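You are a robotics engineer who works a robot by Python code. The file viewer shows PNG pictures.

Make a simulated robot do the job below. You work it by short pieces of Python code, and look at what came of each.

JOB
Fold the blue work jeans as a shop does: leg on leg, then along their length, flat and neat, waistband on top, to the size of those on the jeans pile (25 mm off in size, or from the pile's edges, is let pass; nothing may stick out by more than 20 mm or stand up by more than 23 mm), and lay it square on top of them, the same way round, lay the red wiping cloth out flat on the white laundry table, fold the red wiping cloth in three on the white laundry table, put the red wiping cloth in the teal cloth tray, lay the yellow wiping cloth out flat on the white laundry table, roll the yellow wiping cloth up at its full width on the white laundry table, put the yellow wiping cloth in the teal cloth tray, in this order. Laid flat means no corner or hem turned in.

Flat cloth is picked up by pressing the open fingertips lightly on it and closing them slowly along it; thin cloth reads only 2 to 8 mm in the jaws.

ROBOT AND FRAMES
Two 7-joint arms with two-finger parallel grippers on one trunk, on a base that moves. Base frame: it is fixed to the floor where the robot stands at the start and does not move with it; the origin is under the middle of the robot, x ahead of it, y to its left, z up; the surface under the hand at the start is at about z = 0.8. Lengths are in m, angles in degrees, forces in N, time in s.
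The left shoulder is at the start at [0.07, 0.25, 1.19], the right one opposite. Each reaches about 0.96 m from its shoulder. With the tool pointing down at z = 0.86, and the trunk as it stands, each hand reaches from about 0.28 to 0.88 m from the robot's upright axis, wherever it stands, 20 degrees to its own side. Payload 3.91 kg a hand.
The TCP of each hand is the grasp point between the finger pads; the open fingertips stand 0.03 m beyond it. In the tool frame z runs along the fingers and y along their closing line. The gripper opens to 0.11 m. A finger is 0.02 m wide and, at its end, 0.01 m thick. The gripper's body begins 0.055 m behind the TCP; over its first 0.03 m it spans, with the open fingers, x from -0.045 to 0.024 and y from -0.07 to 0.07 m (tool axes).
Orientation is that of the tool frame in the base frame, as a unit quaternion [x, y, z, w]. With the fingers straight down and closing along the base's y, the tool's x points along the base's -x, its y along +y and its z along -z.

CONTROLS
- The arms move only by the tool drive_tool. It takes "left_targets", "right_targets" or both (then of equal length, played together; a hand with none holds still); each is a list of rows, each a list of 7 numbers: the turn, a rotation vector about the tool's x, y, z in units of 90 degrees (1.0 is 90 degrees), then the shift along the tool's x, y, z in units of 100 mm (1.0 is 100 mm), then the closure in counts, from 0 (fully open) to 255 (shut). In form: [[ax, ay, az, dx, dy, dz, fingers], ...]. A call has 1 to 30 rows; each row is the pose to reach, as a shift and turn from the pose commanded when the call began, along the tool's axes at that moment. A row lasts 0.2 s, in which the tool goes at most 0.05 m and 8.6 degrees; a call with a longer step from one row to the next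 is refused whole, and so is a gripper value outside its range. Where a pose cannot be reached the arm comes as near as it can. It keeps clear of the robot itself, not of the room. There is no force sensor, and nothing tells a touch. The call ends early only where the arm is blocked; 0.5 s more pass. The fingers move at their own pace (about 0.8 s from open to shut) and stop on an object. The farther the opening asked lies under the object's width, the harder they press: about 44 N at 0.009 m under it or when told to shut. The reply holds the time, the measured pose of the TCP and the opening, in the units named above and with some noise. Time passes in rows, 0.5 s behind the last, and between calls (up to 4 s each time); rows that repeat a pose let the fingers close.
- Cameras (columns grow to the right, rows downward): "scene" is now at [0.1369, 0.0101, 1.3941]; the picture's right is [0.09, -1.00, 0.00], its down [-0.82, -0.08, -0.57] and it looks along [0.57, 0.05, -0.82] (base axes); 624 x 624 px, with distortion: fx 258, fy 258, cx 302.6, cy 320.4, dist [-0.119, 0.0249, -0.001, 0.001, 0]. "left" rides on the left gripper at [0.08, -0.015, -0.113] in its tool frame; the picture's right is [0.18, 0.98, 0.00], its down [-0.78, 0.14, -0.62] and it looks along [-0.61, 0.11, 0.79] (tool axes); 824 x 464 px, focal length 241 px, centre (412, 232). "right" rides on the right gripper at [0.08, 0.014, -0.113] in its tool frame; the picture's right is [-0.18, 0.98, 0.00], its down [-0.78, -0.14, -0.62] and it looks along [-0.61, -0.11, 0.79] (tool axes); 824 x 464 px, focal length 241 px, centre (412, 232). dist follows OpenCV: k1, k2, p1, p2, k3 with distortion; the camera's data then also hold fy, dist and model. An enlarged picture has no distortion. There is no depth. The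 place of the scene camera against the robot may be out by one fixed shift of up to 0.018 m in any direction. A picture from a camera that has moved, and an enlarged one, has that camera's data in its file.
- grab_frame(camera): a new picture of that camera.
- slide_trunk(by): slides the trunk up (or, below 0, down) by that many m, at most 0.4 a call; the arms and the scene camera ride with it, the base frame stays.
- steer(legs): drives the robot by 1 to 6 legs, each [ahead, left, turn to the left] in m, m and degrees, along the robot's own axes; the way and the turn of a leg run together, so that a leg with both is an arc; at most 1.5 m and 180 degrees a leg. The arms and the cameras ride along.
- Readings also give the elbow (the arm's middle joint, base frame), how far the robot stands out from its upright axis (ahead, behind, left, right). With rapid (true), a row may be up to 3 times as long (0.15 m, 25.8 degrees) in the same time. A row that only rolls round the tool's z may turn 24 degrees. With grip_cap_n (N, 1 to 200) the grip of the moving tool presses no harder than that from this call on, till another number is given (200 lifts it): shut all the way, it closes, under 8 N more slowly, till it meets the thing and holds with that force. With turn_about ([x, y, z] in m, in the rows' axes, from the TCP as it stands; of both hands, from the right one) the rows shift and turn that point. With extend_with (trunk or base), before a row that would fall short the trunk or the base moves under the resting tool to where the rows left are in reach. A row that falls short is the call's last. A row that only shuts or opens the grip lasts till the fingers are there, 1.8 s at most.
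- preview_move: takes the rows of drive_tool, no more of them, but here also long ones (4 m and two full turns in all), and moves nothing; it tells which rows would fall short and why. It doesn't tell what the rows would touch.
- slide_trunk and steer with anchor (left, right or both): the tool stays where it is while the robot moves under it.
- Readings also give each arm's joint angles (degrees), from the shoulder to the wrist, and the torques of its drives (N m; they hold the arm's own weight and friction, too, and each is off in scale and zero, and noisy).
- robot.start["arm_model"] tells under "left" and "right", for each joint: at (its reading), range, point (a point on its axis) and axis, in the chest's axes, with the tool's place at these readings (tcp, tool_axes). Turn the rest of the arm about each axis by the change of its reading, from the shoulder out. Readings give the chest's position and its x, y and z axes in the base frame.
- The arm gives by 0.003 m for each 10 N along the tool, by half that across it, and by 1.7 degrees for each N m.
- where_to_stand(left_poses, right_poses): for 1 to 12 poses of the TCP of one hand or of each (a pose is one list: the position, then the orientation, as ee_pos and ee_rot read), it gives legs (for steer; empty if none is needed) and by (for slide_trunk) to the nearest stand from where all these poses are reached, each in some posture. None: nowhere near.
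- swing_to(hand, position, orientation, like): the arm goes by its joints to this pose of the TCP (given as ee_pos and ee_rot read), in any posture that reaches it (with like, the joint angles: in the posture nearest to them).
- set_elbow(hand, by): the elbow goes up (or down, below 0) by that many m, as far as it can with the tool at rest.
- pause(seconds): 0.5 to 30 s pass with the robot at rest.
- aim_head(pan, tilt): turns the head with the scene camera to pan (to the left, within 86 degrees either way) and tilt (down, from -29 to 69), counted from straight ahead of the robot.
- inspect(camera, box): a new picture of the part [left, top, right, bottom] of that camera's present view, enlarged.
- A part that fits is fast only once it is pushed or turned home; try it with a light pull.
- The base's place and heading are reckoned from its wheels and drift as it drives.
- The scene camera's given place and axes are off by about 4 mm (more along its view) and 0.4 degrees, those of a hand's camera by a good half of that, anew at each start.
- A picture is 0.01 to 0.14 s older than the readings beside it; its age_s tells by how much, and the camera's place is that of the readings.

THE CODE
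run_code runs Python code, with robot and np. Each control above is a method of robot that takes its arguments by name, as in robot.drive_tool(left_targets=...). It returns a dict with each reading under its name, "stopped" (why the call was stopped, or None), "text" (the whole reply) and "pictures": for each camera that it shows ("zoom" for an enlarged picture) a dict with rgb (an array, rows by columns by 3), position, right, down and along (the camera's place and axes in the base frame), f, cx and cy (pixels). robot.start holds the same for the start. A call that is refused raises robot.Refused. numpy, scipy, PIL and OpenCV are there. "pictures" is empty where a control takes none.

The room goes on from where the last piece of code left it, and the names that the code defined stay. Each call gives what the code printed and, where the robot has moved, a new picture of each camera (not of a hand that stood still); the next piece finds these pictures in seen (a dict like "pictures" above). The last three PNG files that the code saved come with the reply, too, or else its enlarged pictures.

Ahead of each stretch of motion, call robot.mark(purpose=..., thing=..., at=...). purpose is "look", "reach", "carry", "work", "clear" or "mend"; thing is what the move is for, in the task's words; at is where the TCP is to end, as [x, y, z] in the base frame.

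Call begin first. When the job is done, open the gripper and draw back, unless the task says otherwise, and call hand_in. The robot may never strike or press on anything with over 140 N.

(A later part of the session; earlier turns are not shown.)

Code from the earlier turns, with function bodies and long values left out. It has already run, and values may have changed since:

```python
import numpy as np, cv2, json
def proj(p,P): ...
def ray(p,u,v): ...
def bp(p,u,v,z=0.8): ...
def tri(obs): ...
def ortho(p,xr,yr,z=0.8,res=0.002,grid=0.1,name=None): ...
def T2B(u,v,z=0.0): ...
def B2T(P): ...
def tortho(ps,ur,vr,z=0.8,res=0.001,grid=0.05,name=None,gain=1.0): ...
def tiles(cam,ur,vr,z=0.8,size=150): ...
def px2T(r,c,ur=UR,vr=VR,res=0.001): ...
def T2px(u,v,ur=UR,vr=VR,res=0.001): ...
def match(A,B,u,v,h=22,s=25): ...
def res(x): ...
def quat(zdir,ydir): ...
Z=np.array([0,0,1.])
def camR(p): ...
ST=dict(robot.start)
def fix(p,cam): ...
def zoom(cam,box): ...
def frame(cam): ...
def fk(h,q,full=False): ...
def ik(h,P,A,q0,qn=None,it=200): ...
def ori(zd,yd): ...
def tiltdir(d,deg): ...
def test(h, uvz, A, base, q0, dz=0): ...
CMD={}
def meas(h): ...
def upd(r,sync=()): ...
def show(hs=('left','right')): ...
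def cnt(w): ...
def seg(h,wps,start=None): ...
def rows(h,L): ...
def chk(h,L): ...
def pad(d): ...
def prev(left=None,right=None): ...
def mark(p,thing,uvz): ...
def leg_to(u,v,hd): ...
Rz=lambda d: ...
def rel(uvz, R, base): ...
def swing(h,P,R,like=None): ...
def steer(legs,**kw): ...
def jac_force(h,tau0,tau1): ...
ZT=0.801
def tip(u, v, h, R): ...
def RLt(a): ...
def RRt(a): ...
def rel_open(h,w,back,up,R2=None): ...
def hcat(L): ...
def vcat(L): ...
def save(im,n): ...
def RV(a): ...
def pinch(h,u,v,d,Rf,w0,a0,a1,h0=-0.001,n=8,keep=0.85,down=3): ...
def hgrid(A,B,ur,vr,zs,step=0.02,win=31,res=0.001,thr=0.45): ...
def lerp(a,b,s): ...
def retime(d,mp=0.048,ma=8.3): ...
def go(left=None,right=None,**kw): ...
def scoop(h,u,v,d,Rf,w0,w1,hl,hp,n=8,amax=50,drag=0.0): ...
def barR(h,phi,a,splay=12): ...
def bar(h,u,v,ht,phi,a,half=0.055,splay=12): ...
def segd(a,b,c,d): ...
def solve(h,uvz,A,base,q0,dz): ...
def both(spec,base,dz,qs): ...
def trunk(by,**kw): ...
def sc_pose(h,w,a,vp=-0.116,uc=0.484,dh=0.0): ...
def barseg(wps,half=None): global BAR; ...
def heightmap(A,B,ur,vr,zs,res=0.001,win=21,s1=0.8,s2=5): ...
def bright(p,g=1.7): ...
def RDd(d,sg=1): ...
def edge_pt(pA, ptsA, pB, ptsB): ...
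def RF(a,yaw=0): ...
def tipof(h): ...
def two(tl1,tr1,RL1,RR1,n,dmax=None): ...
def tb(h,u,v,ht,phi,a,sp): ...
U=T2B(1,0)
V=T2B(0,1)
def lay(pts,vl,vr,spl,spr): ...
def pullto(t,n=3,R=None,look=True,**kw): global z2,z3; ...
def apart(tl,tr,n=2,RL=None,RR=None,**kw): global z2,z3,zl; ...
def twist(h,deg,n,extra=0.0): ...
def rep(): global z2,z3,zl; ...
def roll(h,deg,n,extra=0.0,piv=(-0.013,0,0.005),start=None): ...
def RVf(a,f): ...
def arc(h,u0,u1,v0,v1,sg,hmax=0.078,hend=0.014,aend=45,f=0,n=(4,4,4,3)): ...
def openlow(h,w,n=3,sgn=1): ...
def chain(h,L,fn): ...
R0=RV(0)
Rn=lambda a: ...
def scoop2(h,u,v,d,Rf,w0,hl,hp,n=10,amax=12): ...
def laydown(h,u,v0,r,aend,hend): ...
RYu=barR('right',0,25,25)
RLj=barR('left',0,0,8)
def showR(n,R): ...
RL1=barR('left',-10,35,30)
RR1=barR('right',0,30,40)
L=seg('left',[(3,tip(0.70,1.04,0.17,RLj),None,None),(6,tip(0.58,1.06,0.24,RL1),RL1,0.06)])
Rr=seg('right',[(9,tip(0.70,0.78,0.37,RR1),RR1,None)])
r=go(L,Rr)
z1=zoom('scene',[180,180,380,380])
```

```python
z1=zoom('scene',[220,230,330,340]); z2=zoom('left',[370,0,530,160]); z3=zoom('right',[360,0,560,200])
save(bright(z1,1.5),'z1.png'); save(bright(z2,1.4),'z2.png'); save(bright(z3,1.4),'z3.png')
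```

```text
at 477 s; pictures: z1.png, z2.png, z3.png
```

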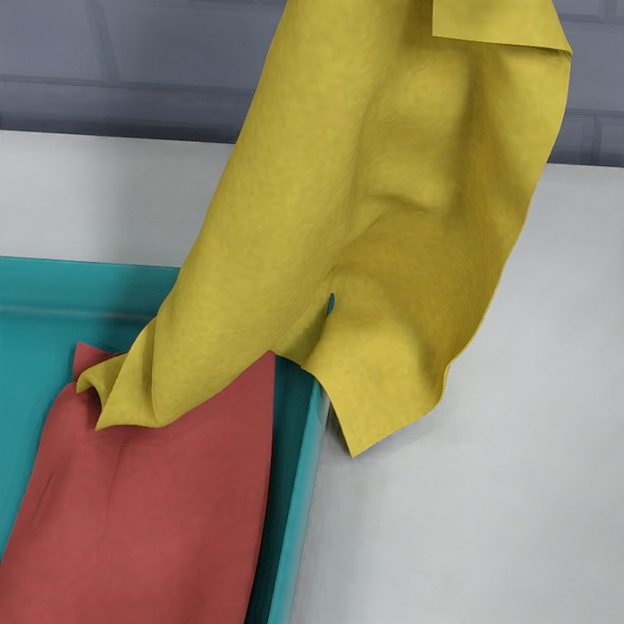

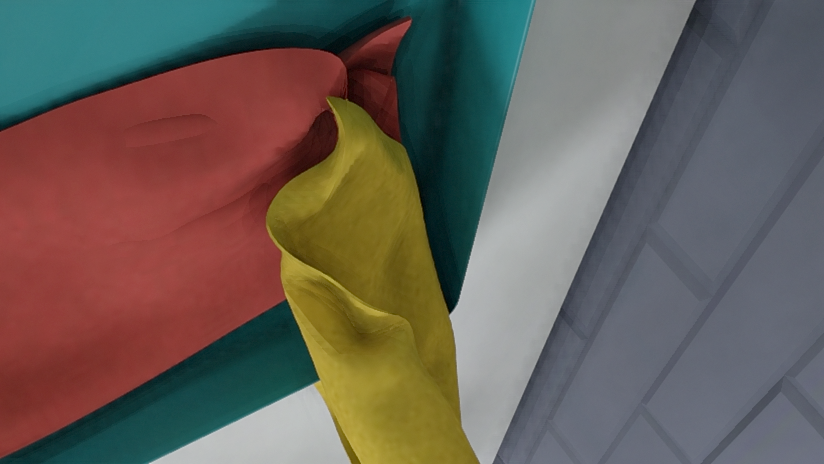

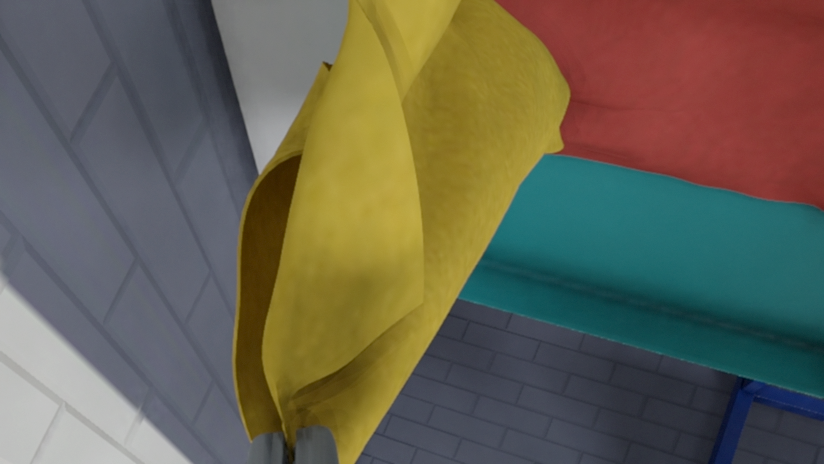

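```python
RR2=barR('right',0,32,48)
RL2=barR('left',0,35,40)
Rr=seg('right',[(8,tip(0.70,0.76,0.47,RR2),RR2,None)])
L=seg('left',[(8,tip(0.55,1.00,0.22,RL2),RL2,None)])
r=prev(L,Rr)
if r['text'].count('every row')>=1:
    mark('work','yellow wiping cloth',tip(0.70,0.76,0.47,RR2))
    r=go(L,Rr)
    z1=zoom('scene',[170,150,400,380]); save(bright(z1,1.4),'z1.png')
```

```text
{'left': (np.float64(0.0087), np.float64(1.2)), 'right': (np.float64(0.0125), np.float64(1.0))} 8
every row is in reach
t 479.8 stopped None base [0.1264, 0.6969, -5.7] chest z 1.2763
left uvz [0.5376 1.0197 1.0402] err mm [0.8 0.4 0.4] rot err 0.1 w 0.0591 q [36.3, 85.6, -54.2, 124.7, 102.6, -30.3, -81.0] tau [9.84, 16.33, 8.95, 2.69, 0.03, 0.78, 0.11]
right uvz [0.6868 0.7345 1.2898] err mm [-2.6 -3.2  1.8] rot err 0.3 w 0.0021 q [91.5, 31.3, -73.9, 100.6, 88.4, -50.8, -32.9] tau [24.64, 0.97, 10.48, -2.79, -0.36, 0.67, -0.2]
at 480 s; pictures: scene, right, left, z1.png
```

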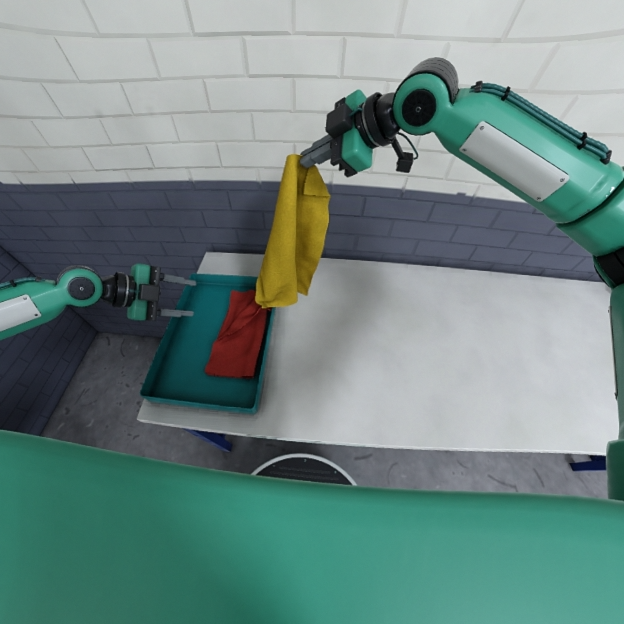

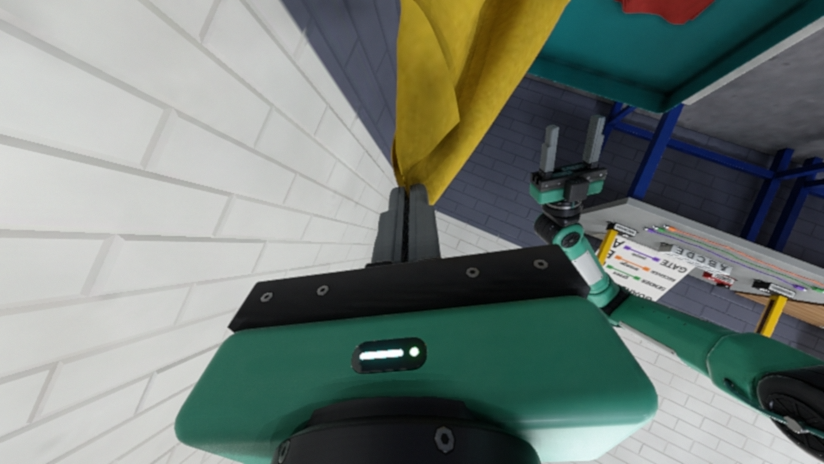

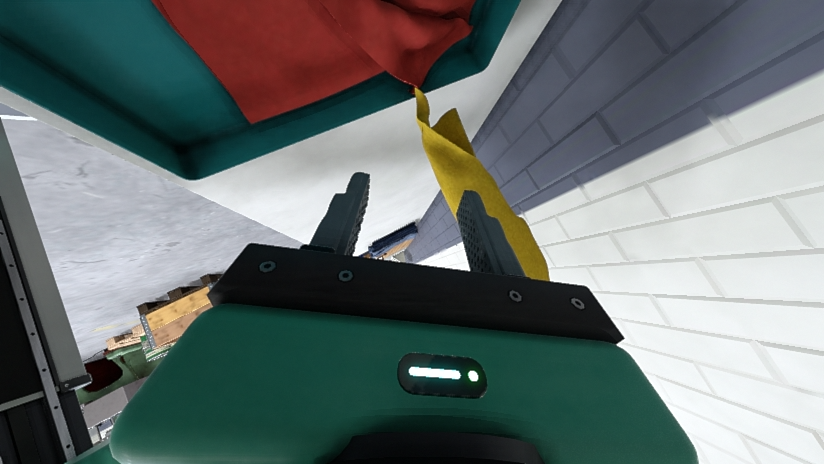

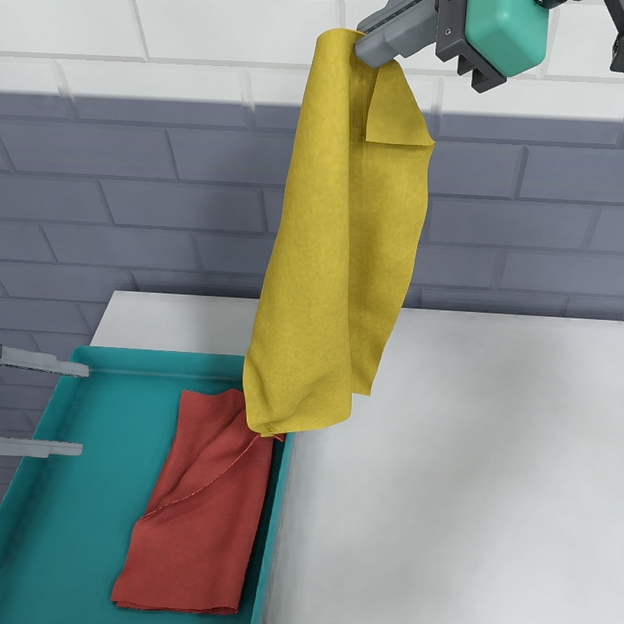

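```python
z1=zoom('scene',[235,250,325,340]); z2=zoom('left',[370,40,520,190]); z3=zoom('scene',[265,140,355,230])
save(bright(z1,1.5),'z1.png'); save(bright(z2,1.5),'z2.png'); save(bright(z3,1.4),'z3.png')
```

```text
at 485 s; pictures: z1.png, z2.png, z3.png
```

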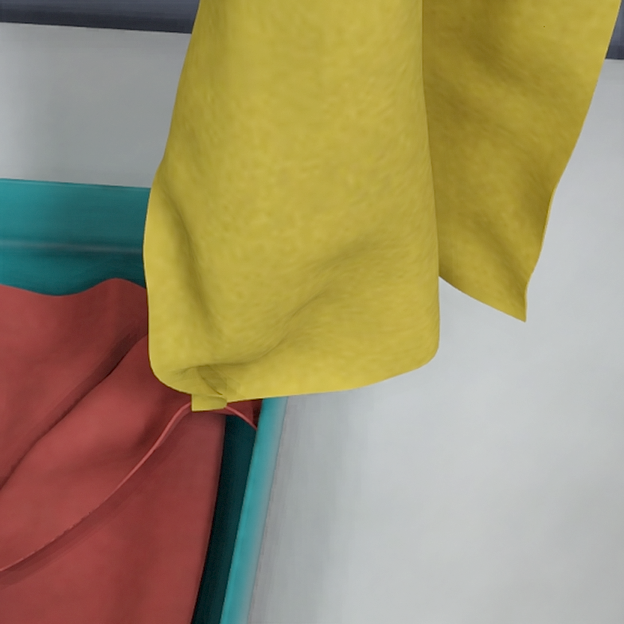

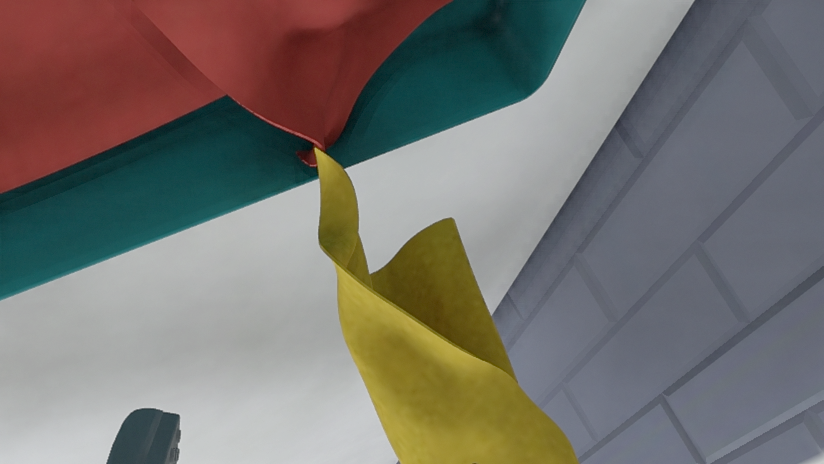

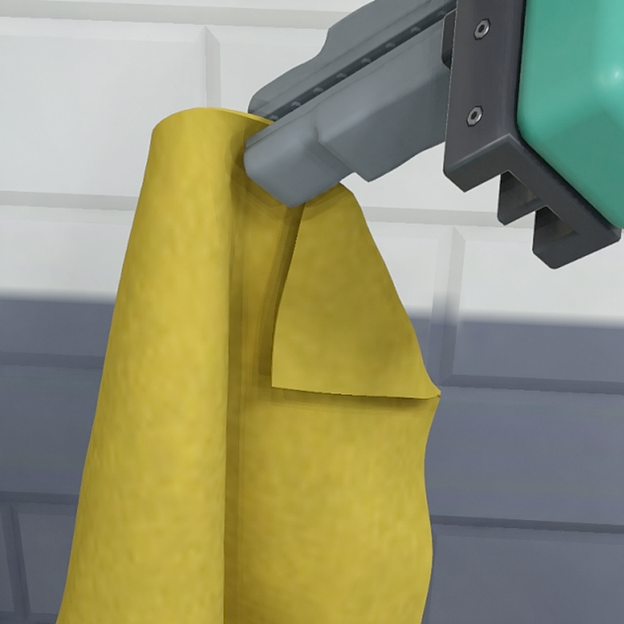

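```python
def T(obs):
    r=tri(obs)
    return r
print(T([(z1,525,320),(z2,452,219)]))
print(T([(z1,192,409),(z2,316,150)]))
print(T([(z1,256,430),(z2,300,158)]))
print(T([(z1,436,350),(z2,370,275)]))
```

```text
(array([0.85135395, 0.65337604, 0.8227313 ]), [0.02265345376052302, 0.022653453760522985])
(array([0.74649355, 0.80187433, 0.85571669]), [0.0026533443362097378, 0.0026533443362098614])
(array([0.74901839, 0.77538973, 0.8371533 ]), [0.0030056933277620023, 0.0030056933277617863])
(array([0.7803054 , 0.69396805, 0.86222265]), [0.00702656225092724, 0.007026562250927084])
at 485 s; pictures: none, as the robot has not moved
```

```python
import cv2
def epi(pA,uv,pB,zs,name,g=1.5):
    im=np.ascontiguousarray(bright(pB,g)).copy()
    for z in zs:
        P=bp(pA,uv[0],uv[1],z)
        q=proj(pB,P); q=np.array(q).ravel()
        cv2.circle(im,(int(q[0]),int(q[1])),3,(255,0,255),-1); cv2.putText(im,'%.2f'%(z-ZT),(int(q[0])+4,int(q[1])),0,0.4,(255,255,255),1)
        print(round(z-ZT,3),np.round(B2T(P),3),np.round(q))
    save(im,name)
print('Q',B2T(T([(z1,192,409),(z2,316,150)])[0]),'redcorner',B2T(T([(z1,256,430),(z2,300,158)])[0]))
epi(z1,(525,320),z2,ZT+np.arange(0.02,0.24,0.03),'e1.png')
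epi(z2,(452,219),z1,ZT+np.arange(0.02,0.24,0.03),'e2.png')
```

```text
Q [0.65934926 0.87493635 0.85571669] redcorner [0.66460591 0.84885615 0.8371533 ]
0.02 [0.751 0.733 0.821] [379. 231.]
0.05 [0.726 0.732 0.851] [367. 284.]
0.08 [0.701 0.731 0.881] [355. 338.]
0.11 [0.676 0.73  0.911] [343. 395.]
0.14 [0.65  0.728 0.941] [331. 453.]
0.17 [0.625 0.727 0.971] [318. 513.]
0.2 [0.6   0.726 1.001] [304. 576.]
0.23 [0.575 0.725 1.031] [290. 640.]
0.02 [0.817 0.713 0.821] [576. 224.]
0.05 [0.778 0.767 0.851] [461. 232.]
0.08 [0.739 0.822 0.881] [334. 240.]
0.11 [0.701 0.876 0.911] [192. 249.]
0.14 [0.662 0.93  0.941] [ 33. 260.]
0.17 [0.623 0.985 0.971] [-147.  272.]
0.2 [0.584 1.039 1.001] [-352.  285.]
0.23 [0.545 1.093 1.031] [-588.  300.]
at 485 s; pictures: e1.png, e2.png
```

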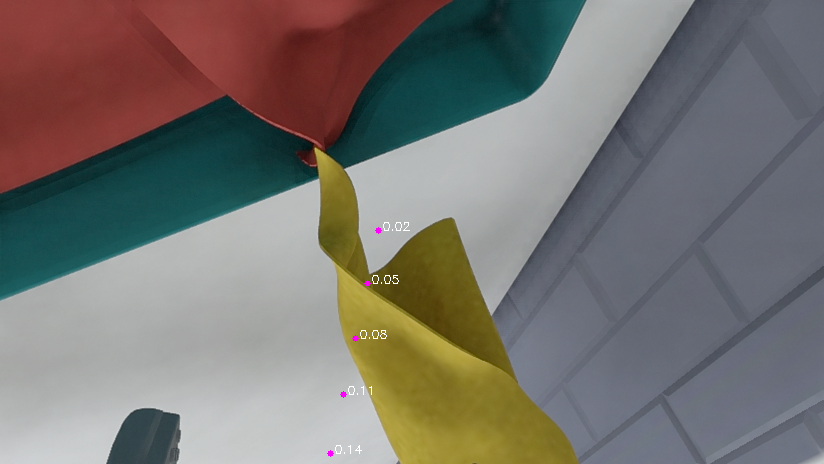

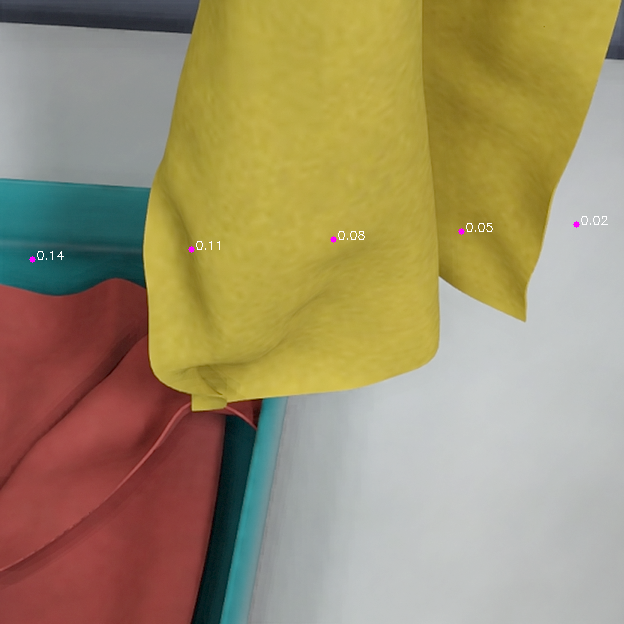

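```python
RR3=barR('right',0,32,40)
RL3=barR('left',-15,45,30)
Rr=seg('right',[(4,tip(0.70,0.69,0.485,RR2),RR2,None),(5,tip(0.68,0.60,0.47,RR3),RR3,None)])
L=seg('left',[(9,tip(0.53,0.76,0.16,RL3),RL3,0.05)])
r=prev(L,Rr)
if r['text'].count('every row')>=1:
    mark('work','yellow wiping cloth',tip(0.68,0.60,0.47,RR3))
    r=go(L,Rr)
    z1=zoom('scene',[200,150,430,380]); save(bright(z1,1.4),'z1.png')
```

```text
{'left': (np.float64(0.0276), np.float64(1.7)), 'right': (np.float64(0.0192), np.float64(1.6))} 9
every row is in reach
t 488.2 stopped None base [0.1264, 0.6969, -5.7] chest z 1.2744
left uvz [0.5148 0.7795 0.9788] err mm [-1.4  0.2 -0.6] rot err 0.2 w 0.0499 q [35.7, 48.7, -62.8, 131.5, 35.8, -49.1, -41.0] tau [13.8, 8.3, 6.73, 5.67, -0.49, 0.91, 0.07]
right uvz [0.6666 0.579  1.2913] err mm [-1.3 -1.7  0.8] rot err 0.2 w 0.0021 q [92.7, 50.1, -71.4, 109.1, 95.6, -59.2, -40.6] tau [21.15, 0.11, 9.61, -2.63, -0.35, 0.59, -0.2]
at 489 s; pictures: scene, right, left, z1.png
```

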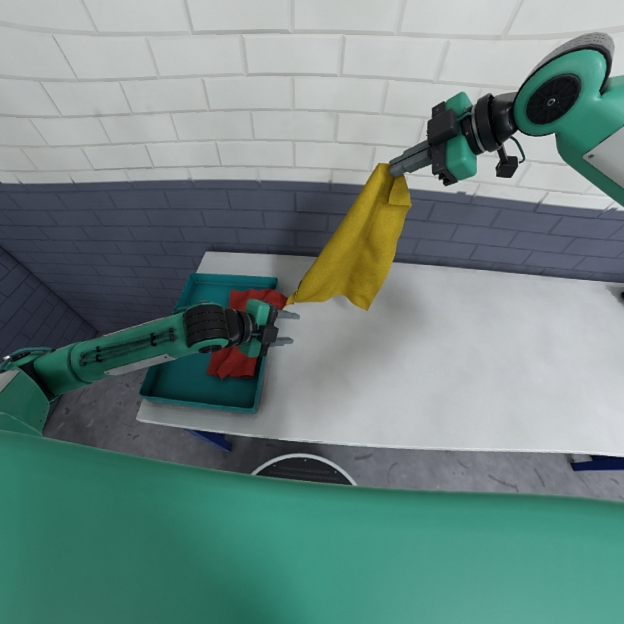

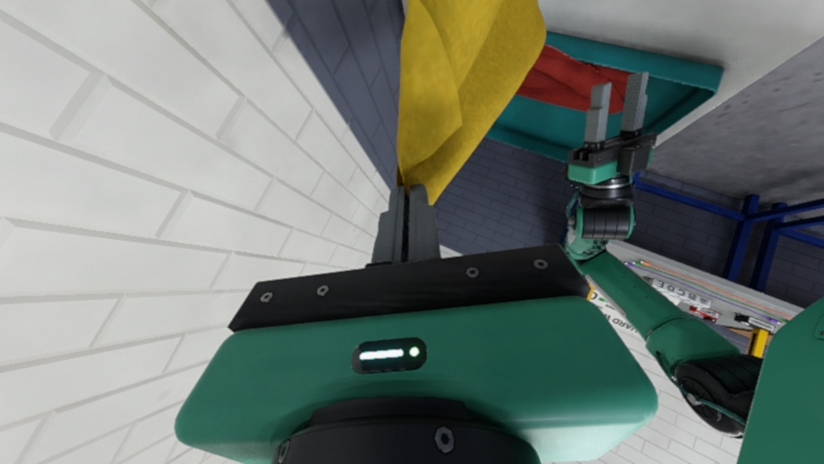

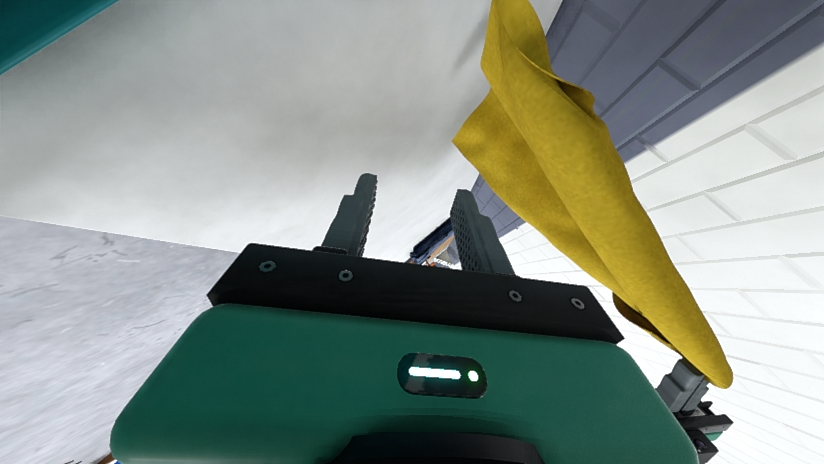

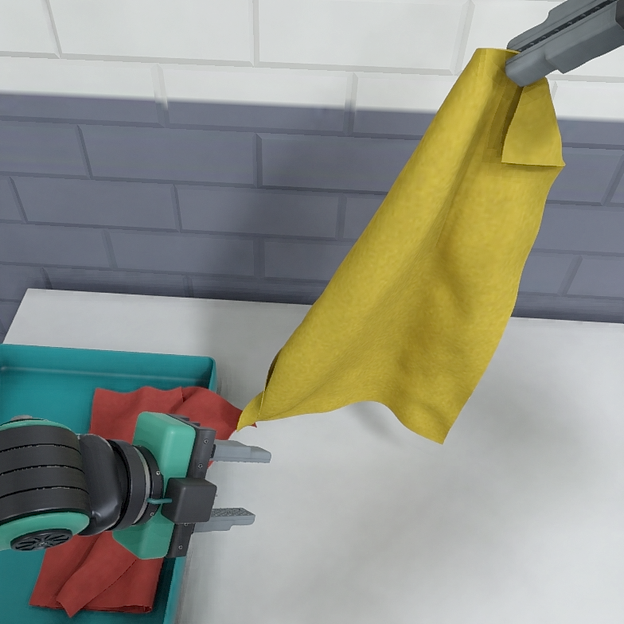

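```python
z1=zoom('scene',[280,230,400,350]); z2=zoom('left',[430,40,630,240])
save(bright(z1,1.5),'z1.png'); save(bright(z2,1.5),'z2.png')
```

```text
at 490 s; pictures: z1.png, z2.png
```

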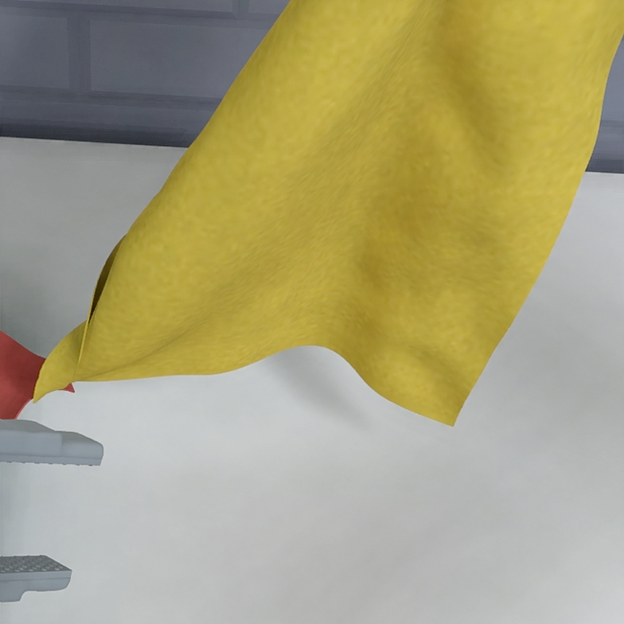

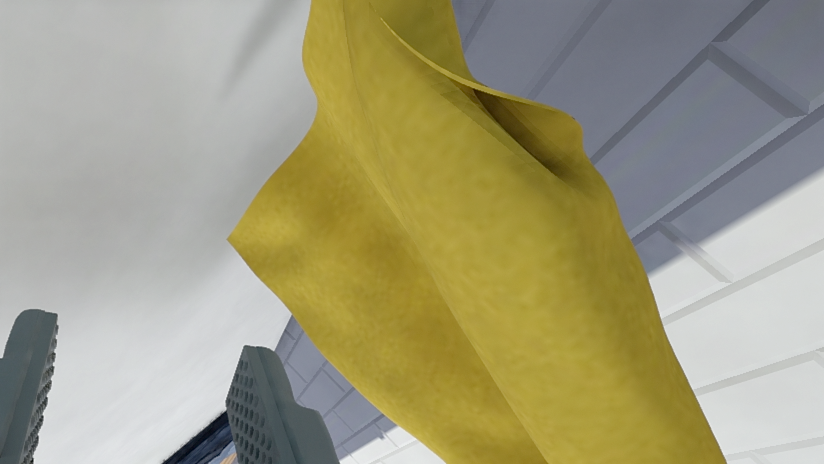

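```python
def TT(obs):
    P,e=tri(obs); q=np.array(B2T(P)); q[2]-=ZT; return np.round(q,4),np.round(e[0],4)
print('B',TT([(z1,454,426),(z2,227,238)]))
# edge B->C
eL=[(227,238),(255,275),(290,312),(330,362),(385,415),(445,463)]
eQ=[(227,238),(262,188),(300,145),(316,112),(314,90),(303,55),(310,0)]
for p in [(470,392),(492,355),(520,305),(560,225)]:
    try: print('BC',edge_pt(z1,[p],z2,eL))
    except Exception as e: print(e); break
```

```text
B (array([0.6737, 0.5535, 0.0631]), np.float64(0.0032))
BC [(array([0.675, 0.55 , 0.889]), 0.0)]
BC [(array([0.676, 0.545, 0.922]), 0.0)]
BC [(array([0.675, 0.54 , 0.964]), 0.0001)]
BC [(array([0.678, 0.535, 1.019]), 0.0002)]
at 490 s; pictures: none, as the robot has not moved
```

```python
for p in [(420,414),(385,399),(360,375),(335,350),(310,346),(270,354),(220,373)]:
    print('BQ',p,edge_pt(z1,[p],z2,eQ))
print(CMD['left'][0], ST['robot x, y, heading'])
```

```text
BQ (420, 414) [(array([0.67 , 0.575, 0.873]), 0.0001)]
BQ (385, 399) [(array([0.676, 0.595, 0.877]), 0.0001)]
BQ (360, 375) [(array([0.693, 0.61 , 0.876]), 0.0002)]
BQ (335, 350) [(array([0.709, 0.625, 0.878]), 0.0002)]
BQ (310, 346) [(array([0.707, 0.64 , 0.882]), 0.0001)]
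BQ (270, 354) [(array([0.689, 0.664, 0.893]), 0.0001)]
BQ (220, 373) [(array([0.658, 0.692, 0.91 ]), 0.0001)]
[0.59413335 0.72154265 0.97937117] [0.1264, 0.6969, -5.7]
at 490 s; pictures: none, as the robot has not moved
```

```python
lg=leg_to(-0.08,0.58,0); print(lg)
mark('reach','yellow wiping cloth',(0.40,0.64,ZT+0.18))
r=steer([lg],anchor='right')
print(tipof('left'),tipof('right'))
```

```text
[-0.1337532390328138, -0.12595690302383059, -0.25]
t 494.6 stopped None base [-0.0162, 0.5856, -5.8] chest z 1.2782
left uvz [0.3859 0.6579 0.9799] err mm [0. 0. 0.] rot err 0.0 w 0.0499 q [35.3, 48.7, -62.9, 131.3, 35.4, -48.7, -41.1] tau [13.59, 8.61, 7.16, 6.26, -0.54, 0.8, 0.04]
right uvz [0.6702 0.5865 1.2903] err mm [0. 0. 0.] rot err 0.0 w 0.0021 q [93.4, 24.2, -74.1, 78.4, 92.0, -57.8, -47.5] tau [28.12, 1.32, 10.36, -1.51, -0.29, 0.62, -0.11]
[0.39973042 0.63874962 0.96147165] [0.68239015 0.60588271 1.27087627]
at 495 s; pictures: scene, right, left
```

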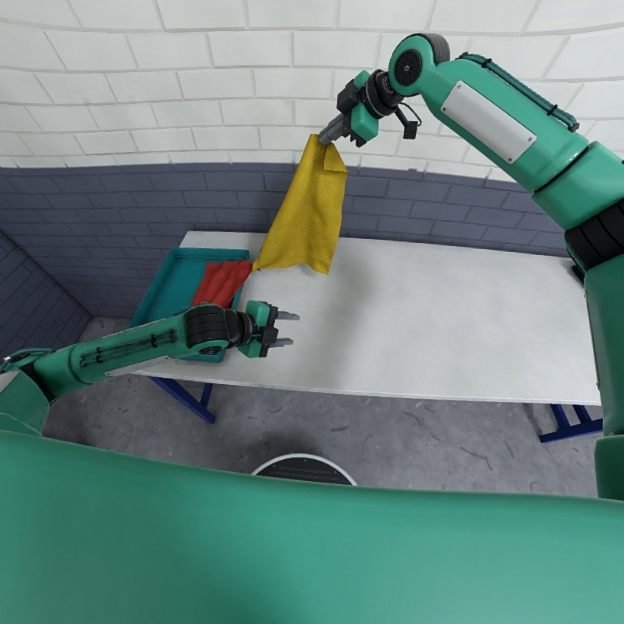

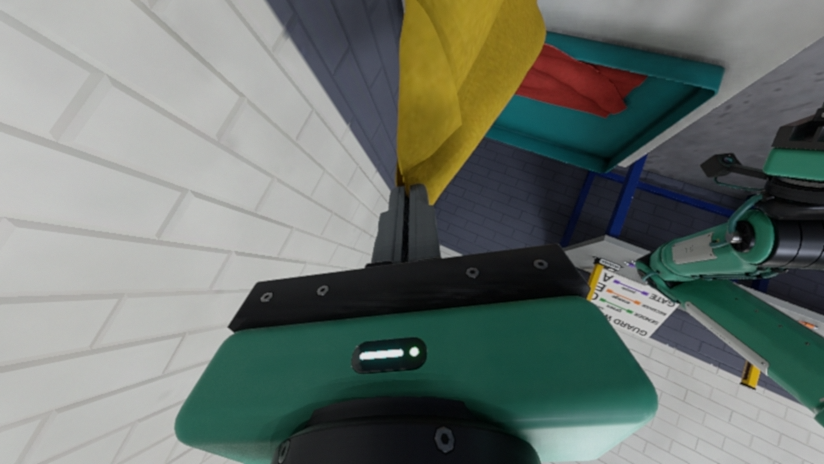

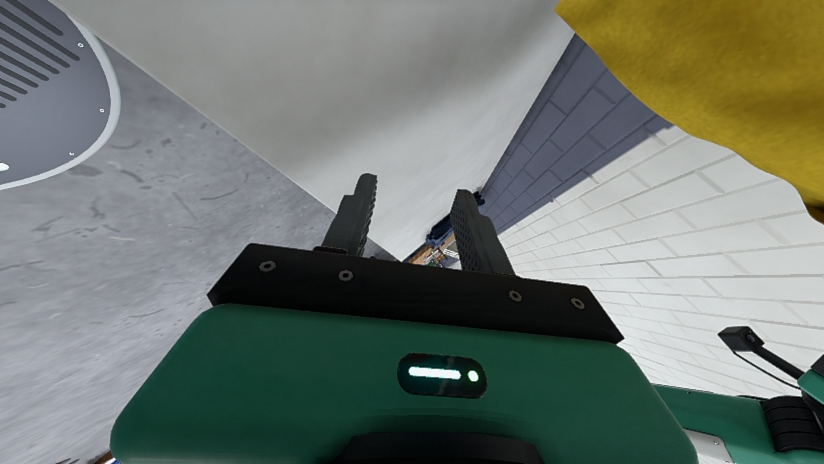

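```python
RR4=barR('right',-40,32,40)
RL4=RF(68,20); showR('RL4',RL4); showR('RR4',RR4)
Rr=seg('right',[(14,tip(0.535,0.66,0.485,RR4),RR4,None)])
L=seg('left',[(14,tip(0.43,0.585,0.14,RL4),RL4,0.07)])
r=prev(L,Rr)
```

```text
RL4 x [-0.35 -0.13 -0.93] y [-0.34  0.94  0.  ] z [ 0.87  0.32 -0.37]
RR4 x [-0.23 -0.81 -0.55] y [-0.65  0.55 -0.53] z [ 0.72  0.23 -0.65]
{'left': (np.float64(0.0063), np.float64(8.4)), 'right': (np.float64(0.0122), np.float64(2.9))} 14
every row is in reach
at 496 s; pictures: scene
```

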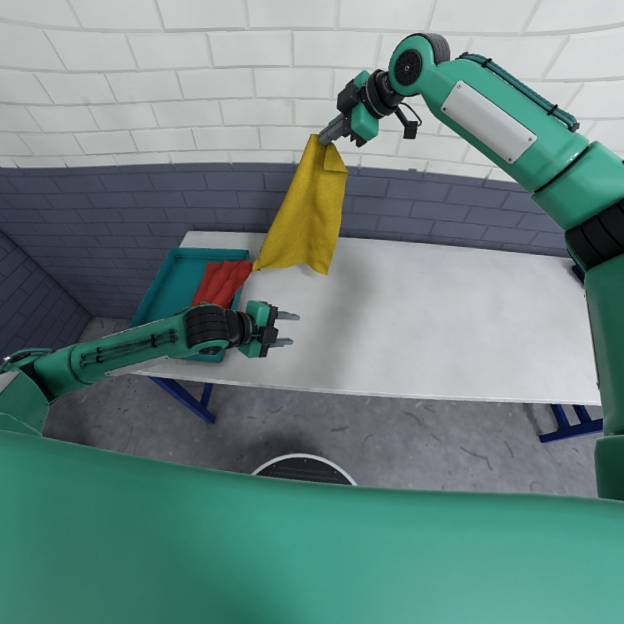

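```python
mark('reach','yellow wiping cloth',tip(0.43,0.585,0.14,RL4))
r=go(L,Rr)
z1=zoom('scene',[180,120,420,360]); save(bright(z1,1.4),'z1.png')
```

```text
t 500.4 stopped None base [-0.0161, 0.5857, -5.8] chest z 1.278
left uvz [0.4046 0.5745 0.9507] err mm [ 0.8 -0.9 -1.5] rot err 0.3 w 0.07 q [2.1, -4.9, -51.8, 110.6, -63.5, -83.3, 58.9] tau [7.32, -8.84, -0.85, 9.05, -0.93, 0.74, 0.04]
right uvz [0.5134 0.6536 1.3064] err mm [0.1 0.6 0.9] rot err 0.1 w 0.0021 q [106.0, 16.2, -83.5, 106.9, 60.0, -82.6, 31.7] tau [22.59, 1.35, 9.98, -4.5, -1.16, -0.04, -0.14]
at 501 s; pictures: scene, right, left, z1.png
```

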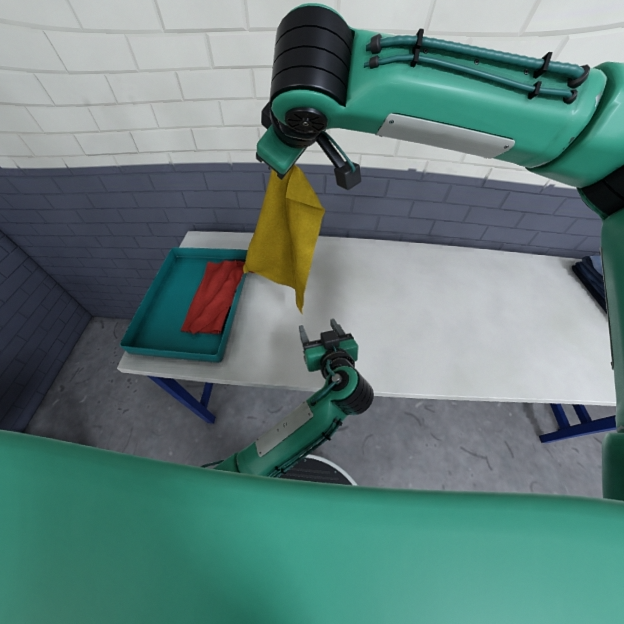

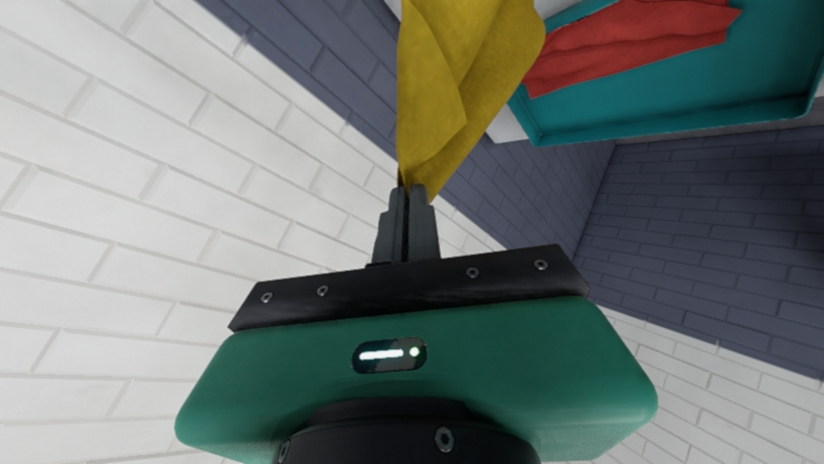

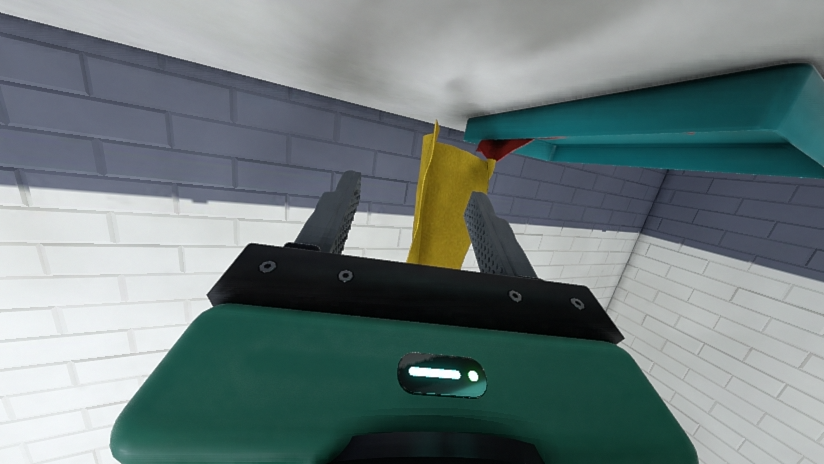

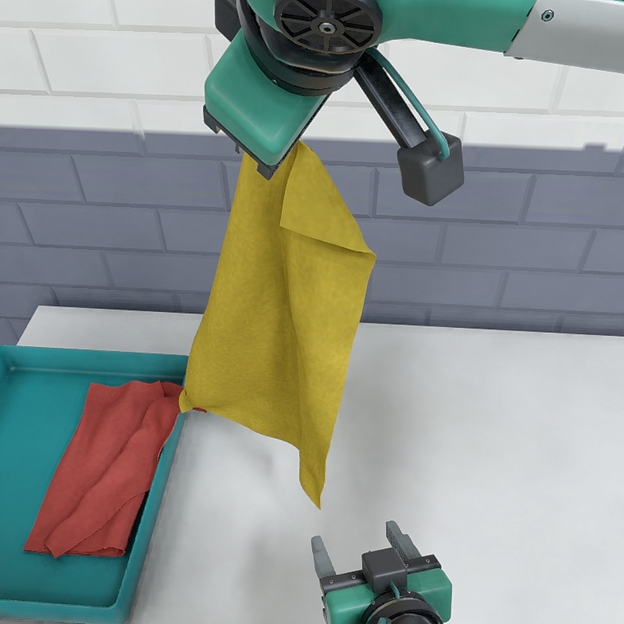

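```python
z1=zoom('scene',[260,255,360,355]); z2=zoom('left',[380,100,520,240])
save(bright(z1,1.5),'z1.png'); save(bright(z2,1.5),'z2.png')
```

```text
at 503 s; pictures: z1.png, z2.png
```

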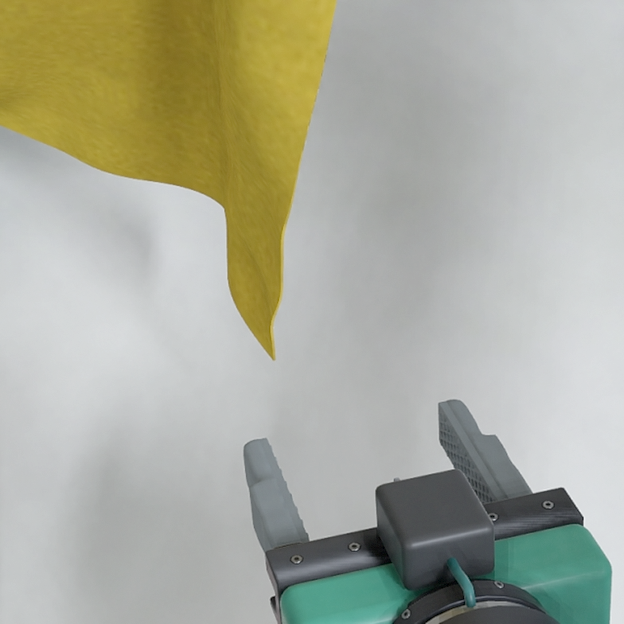

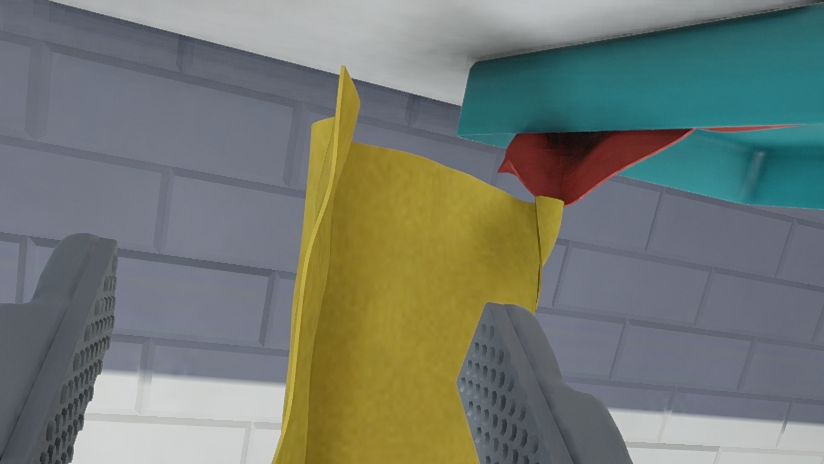

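```python
print('B',TT([(z1,274,360),(z2,343,66)]))
eL=[(343,66),(336,120),(335,160),(325,205),(308,255),(297,330),(288,400),(277,463)]
for p in [(272,330),(280,295),(282,240),(295,180),(315,90)]:
    print('BC',p,edge_pt(z1,[p],z2,eL))
eQ=[(343,66),(352,82),(359,100),(354,130)]
for p in [(255,338),(238,312),(229,285)]:
    print('BQ',p,edge_pt(z1,[p],z2,eQ))
print('fold',TT([(z1,225,210),(z2,313,124)]))
```

```text
B (array([0.5054, 0.6233, 0.0792]), np.float64(0.002))
BC (272, 330) [(array([0.494, 0.621, 0.92 ]), 0.0)]
BC (280, 295) [(array([0.491, 0.618, 0.949]), 0.0)]
BC (282, 240) [(array([0.487, 0.617, 0.988]), 0.0)]
BC (295, 180) [(array([0.505, 0.619, 1.001]), 0.006)]
BC (315, 90) [(array([0.537, 0.624, 1.014]), 0.0163)]
BQ (255, 338) [(array([0.521, 0.633, 0.877]), 0.0004)]
BQ (238, 312) [(array([0.538, 0.642, 0.874]), 0.0)]
BQ (229, 285) [(array([0.557, 0.649, 0.87 ]), 0.0008)]
fold (array([0.5893, 0.6556, 0.0865]), np.float64(0.0016))
at 503 s; pictures: none, as the robot has not moved
```

```python
RL5=RF(72,24)
d=np.array([RL5[:,2]@U,RL5[:,2]@V,RL5[2,2]])
tg=np.array([0.531,0.634,0.090])
p0=tg-0.06*d
L=seg('left',[(3,tip(*p0,RL5),RL5,0.06),(4,tip(*tg,RL5),RL5,0.05)])
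L=chain('left',L,lambda: seg('left',[(4,None,None,0.0)]))
r=prev(L,None)
if 'every row' in r['text']:
    mark('reach','yellow wiping cloth',tip(*tg,RL5))
    r=go(L,None)
    z1=zoom('scene',[230,240,360,370]); save(bright(z1,1.4),'z1.png')
```

```text
{'left': (np.float64(0.0235), np.float64(1.9))} 11
every row is in reach
t 506.3 stopped None base [-0.0161, 0.5857, -5.8] chest z 1.279
left uvz [0.5044 0.6214 0.9009] err mm [-0.5 -1.   0.6] rot err 0.4 w 0.0017 q [9.9, -2.5, -43.6, 95.6, -61.3, -75.0, 68.7] tau [12.33, -7.34, -0.07, 9.2, -1.0, 0.49, 0.08]
at 506 s; pictures: scene, left, z1.png
```

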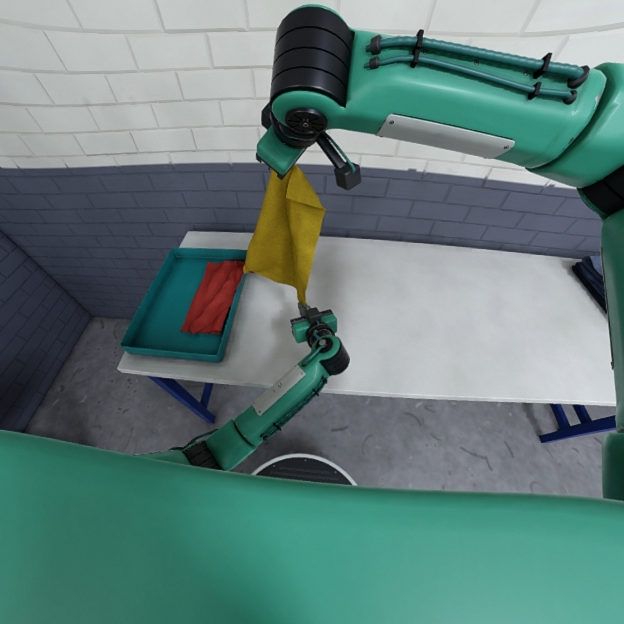

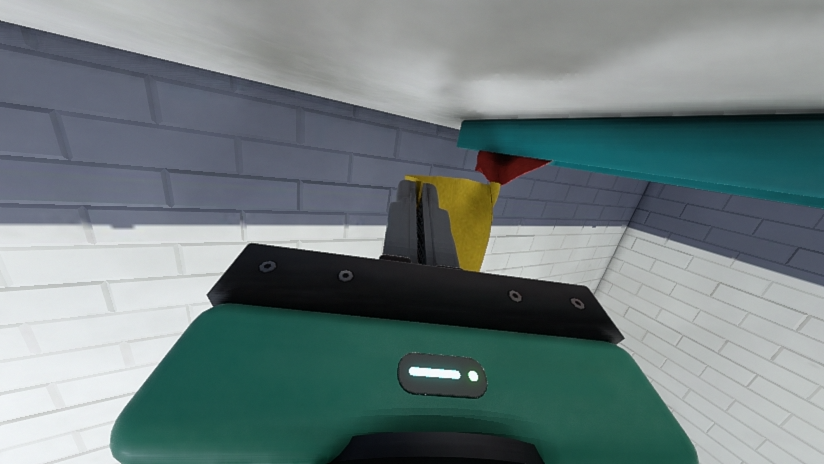

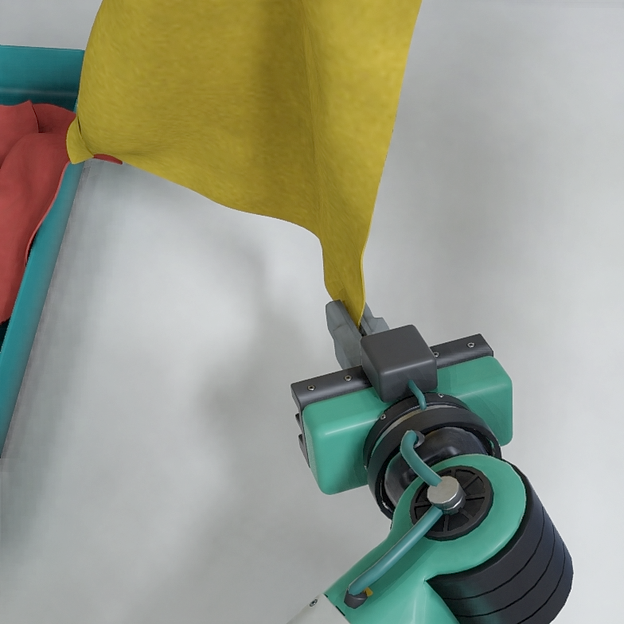

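```python
def Rzy(z,y):
    z=np.array(z,float); z/=np.linalg.norm(z); y=np.array(y,float); y-=z*(y@z); y/=np.linalg.norm(y); x=np.cross(y,z)
    M=np.column_stack([U,V,Z])
    return M@np.column_stack([x,y,z])
RR5=Rzy((0.15,0.72,-0.68),(0.6,0.5,0.62)); showR('RR5',RR5)
RR5a=Rzy((0.45,0.5,-0.72),(-0.15,0.85,0.3)); showR('RR5a',RR5a)
RL6=barR('left',0,25,10)
RL6a=Rzy((0.75,0.1,-0.65),(0.2,0.8,0.4)); showR('RL6a',RL6a)
Rr=seg('right',[(9,tip(0.565,0.54,0.425,RR5a),RR5a,None),(9,tip(0.60,0.43,0.34,RR5),RR5,None)])
L=seg('left',[(9,tip(0.52,0.72,0.21,RL6a),RL6a,None),(9,tip(0.58,0.80,0.34,RL6),RL6,None)])
r=prev(L,Rr)
```

```text
RR5 x [-0.79  0.5   0.36] y [0.6  0.48 0.64] z [ 0.15  0.72 -0.68]
RR5a x [-0.86  0.03 -0.51] y [-0.24  0.86  0.45] z [ 0.46  0.51 -0.73]
RL6a x [-0.61  0.47 -0.63] y [0.24 0.88 0.42] z [ 0.75  0.1  -0.65]
{'left': (np.float64(0.0218), np.float64(7.4)), 'right': (np.float64(0.0174), np.float64(7.5))} 18
every row is in reach
at 506 s; pictures: scene
```

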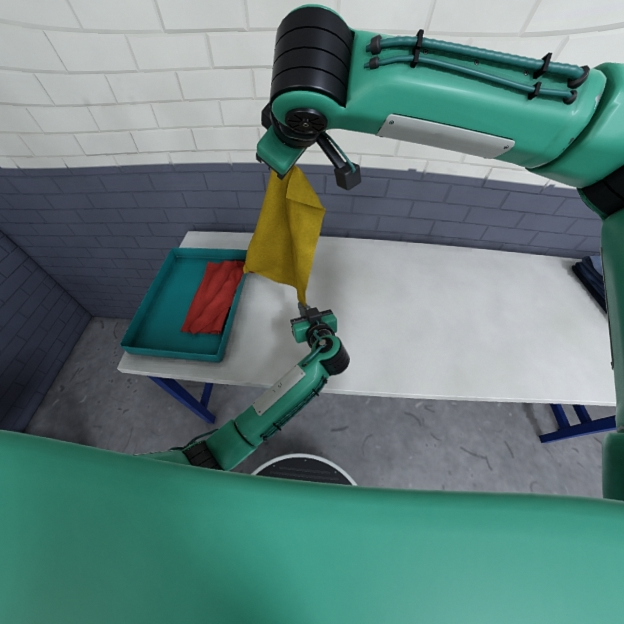

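```python
mark('work','yellow wiping cloth',tip(0.58,0.80,0.34,RL6))
r=go(L,Rr)
z1=zoom('scene',[150,140,430,420]); save(bright(z1,1.4),'z1.png')
```

```text
t 510.5 stopped None base [-0.0161, 0.5857, -5.8] chest z 1.2773
left uvz [0.5683 0.8031 1.1672] err mm [ 0.8 -2.1 -0.6] rot err 0.0 w 0.0017 q [57.3, 34.1, -33.5, 106.3, 56.0, -105.0, -47.9] tau [22.03, 5.74, 7.23, 3.39, -0.42, 0.53, -0.03]
right uvz [0.5951 0.4076 1.1623] err mm [-0.5 -0.9  0.9] rot err 0.4 w 0.0021 q [71.9, 46.1, -60.5, 90.9, 106.1, -68.4, 79.5] tau [23.82, 4.28, 9.27, 0.2, 0.15, 0.34, -0.09]
at 511 s; pictures: scene, right, left, z1.png
```

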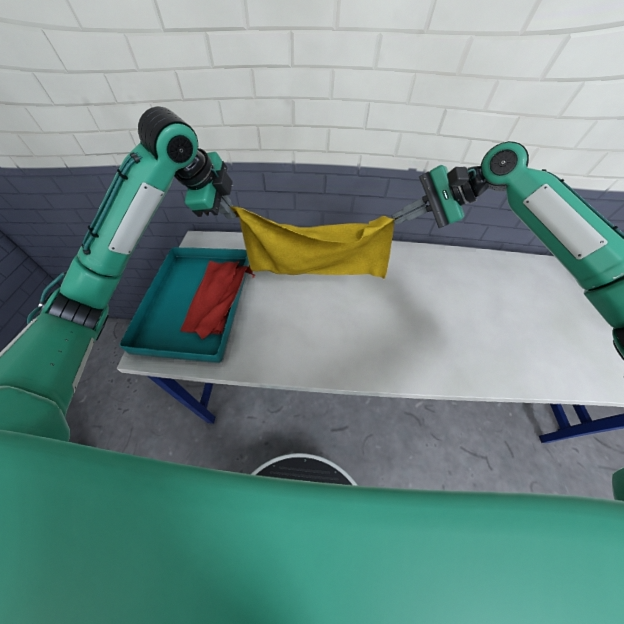

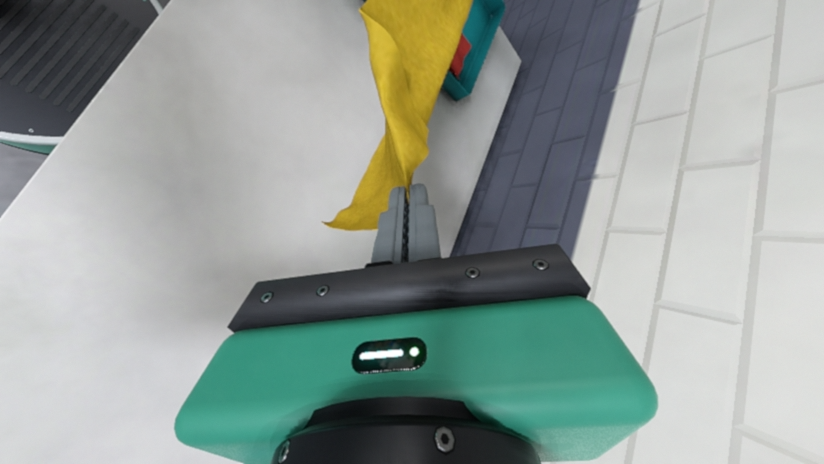

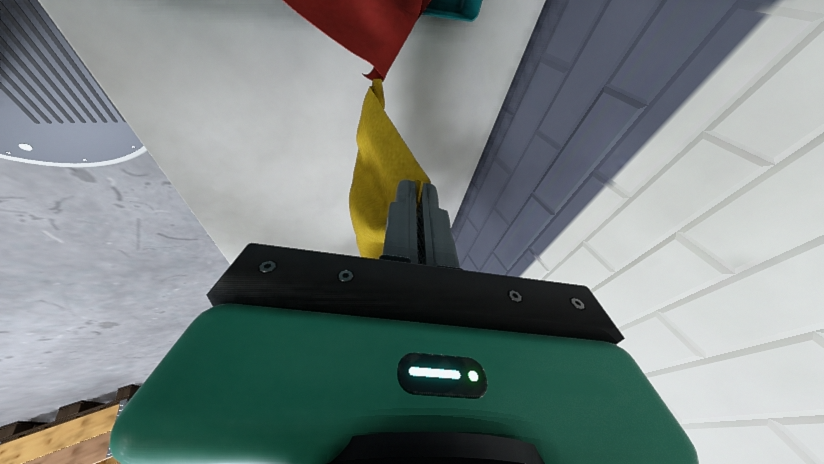

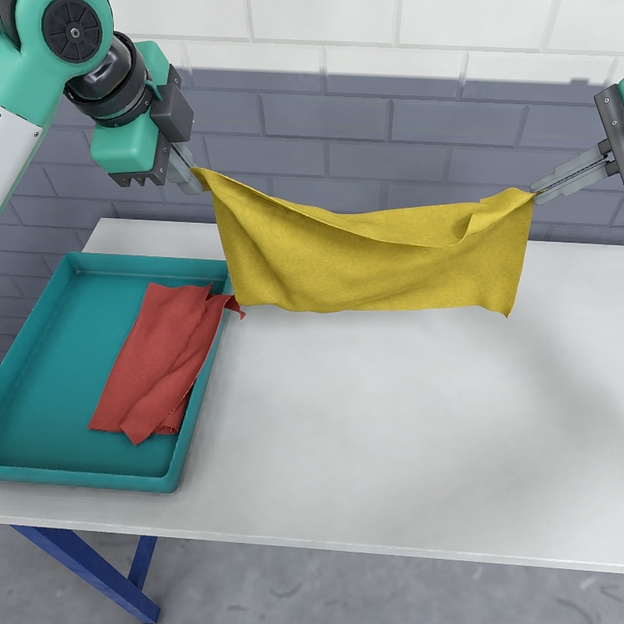

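```python
z1=zoom('scene',[325,195,415,285]); z2=zoom('right',[300,0,540,240]); z3=zoom('left',[320,20,480,180]); z4=zoom('scene',[215,195,305,285])
save(hcat([bright(z4,1.5),bright(z1,1.5)]),'z1.png'); save(bright(z2,1.4),'z2.png'); save(bright(z3,1.4),'z3.png')
```

```text
at 512 s; pictures: z1.png, z2.png, z3.png
```

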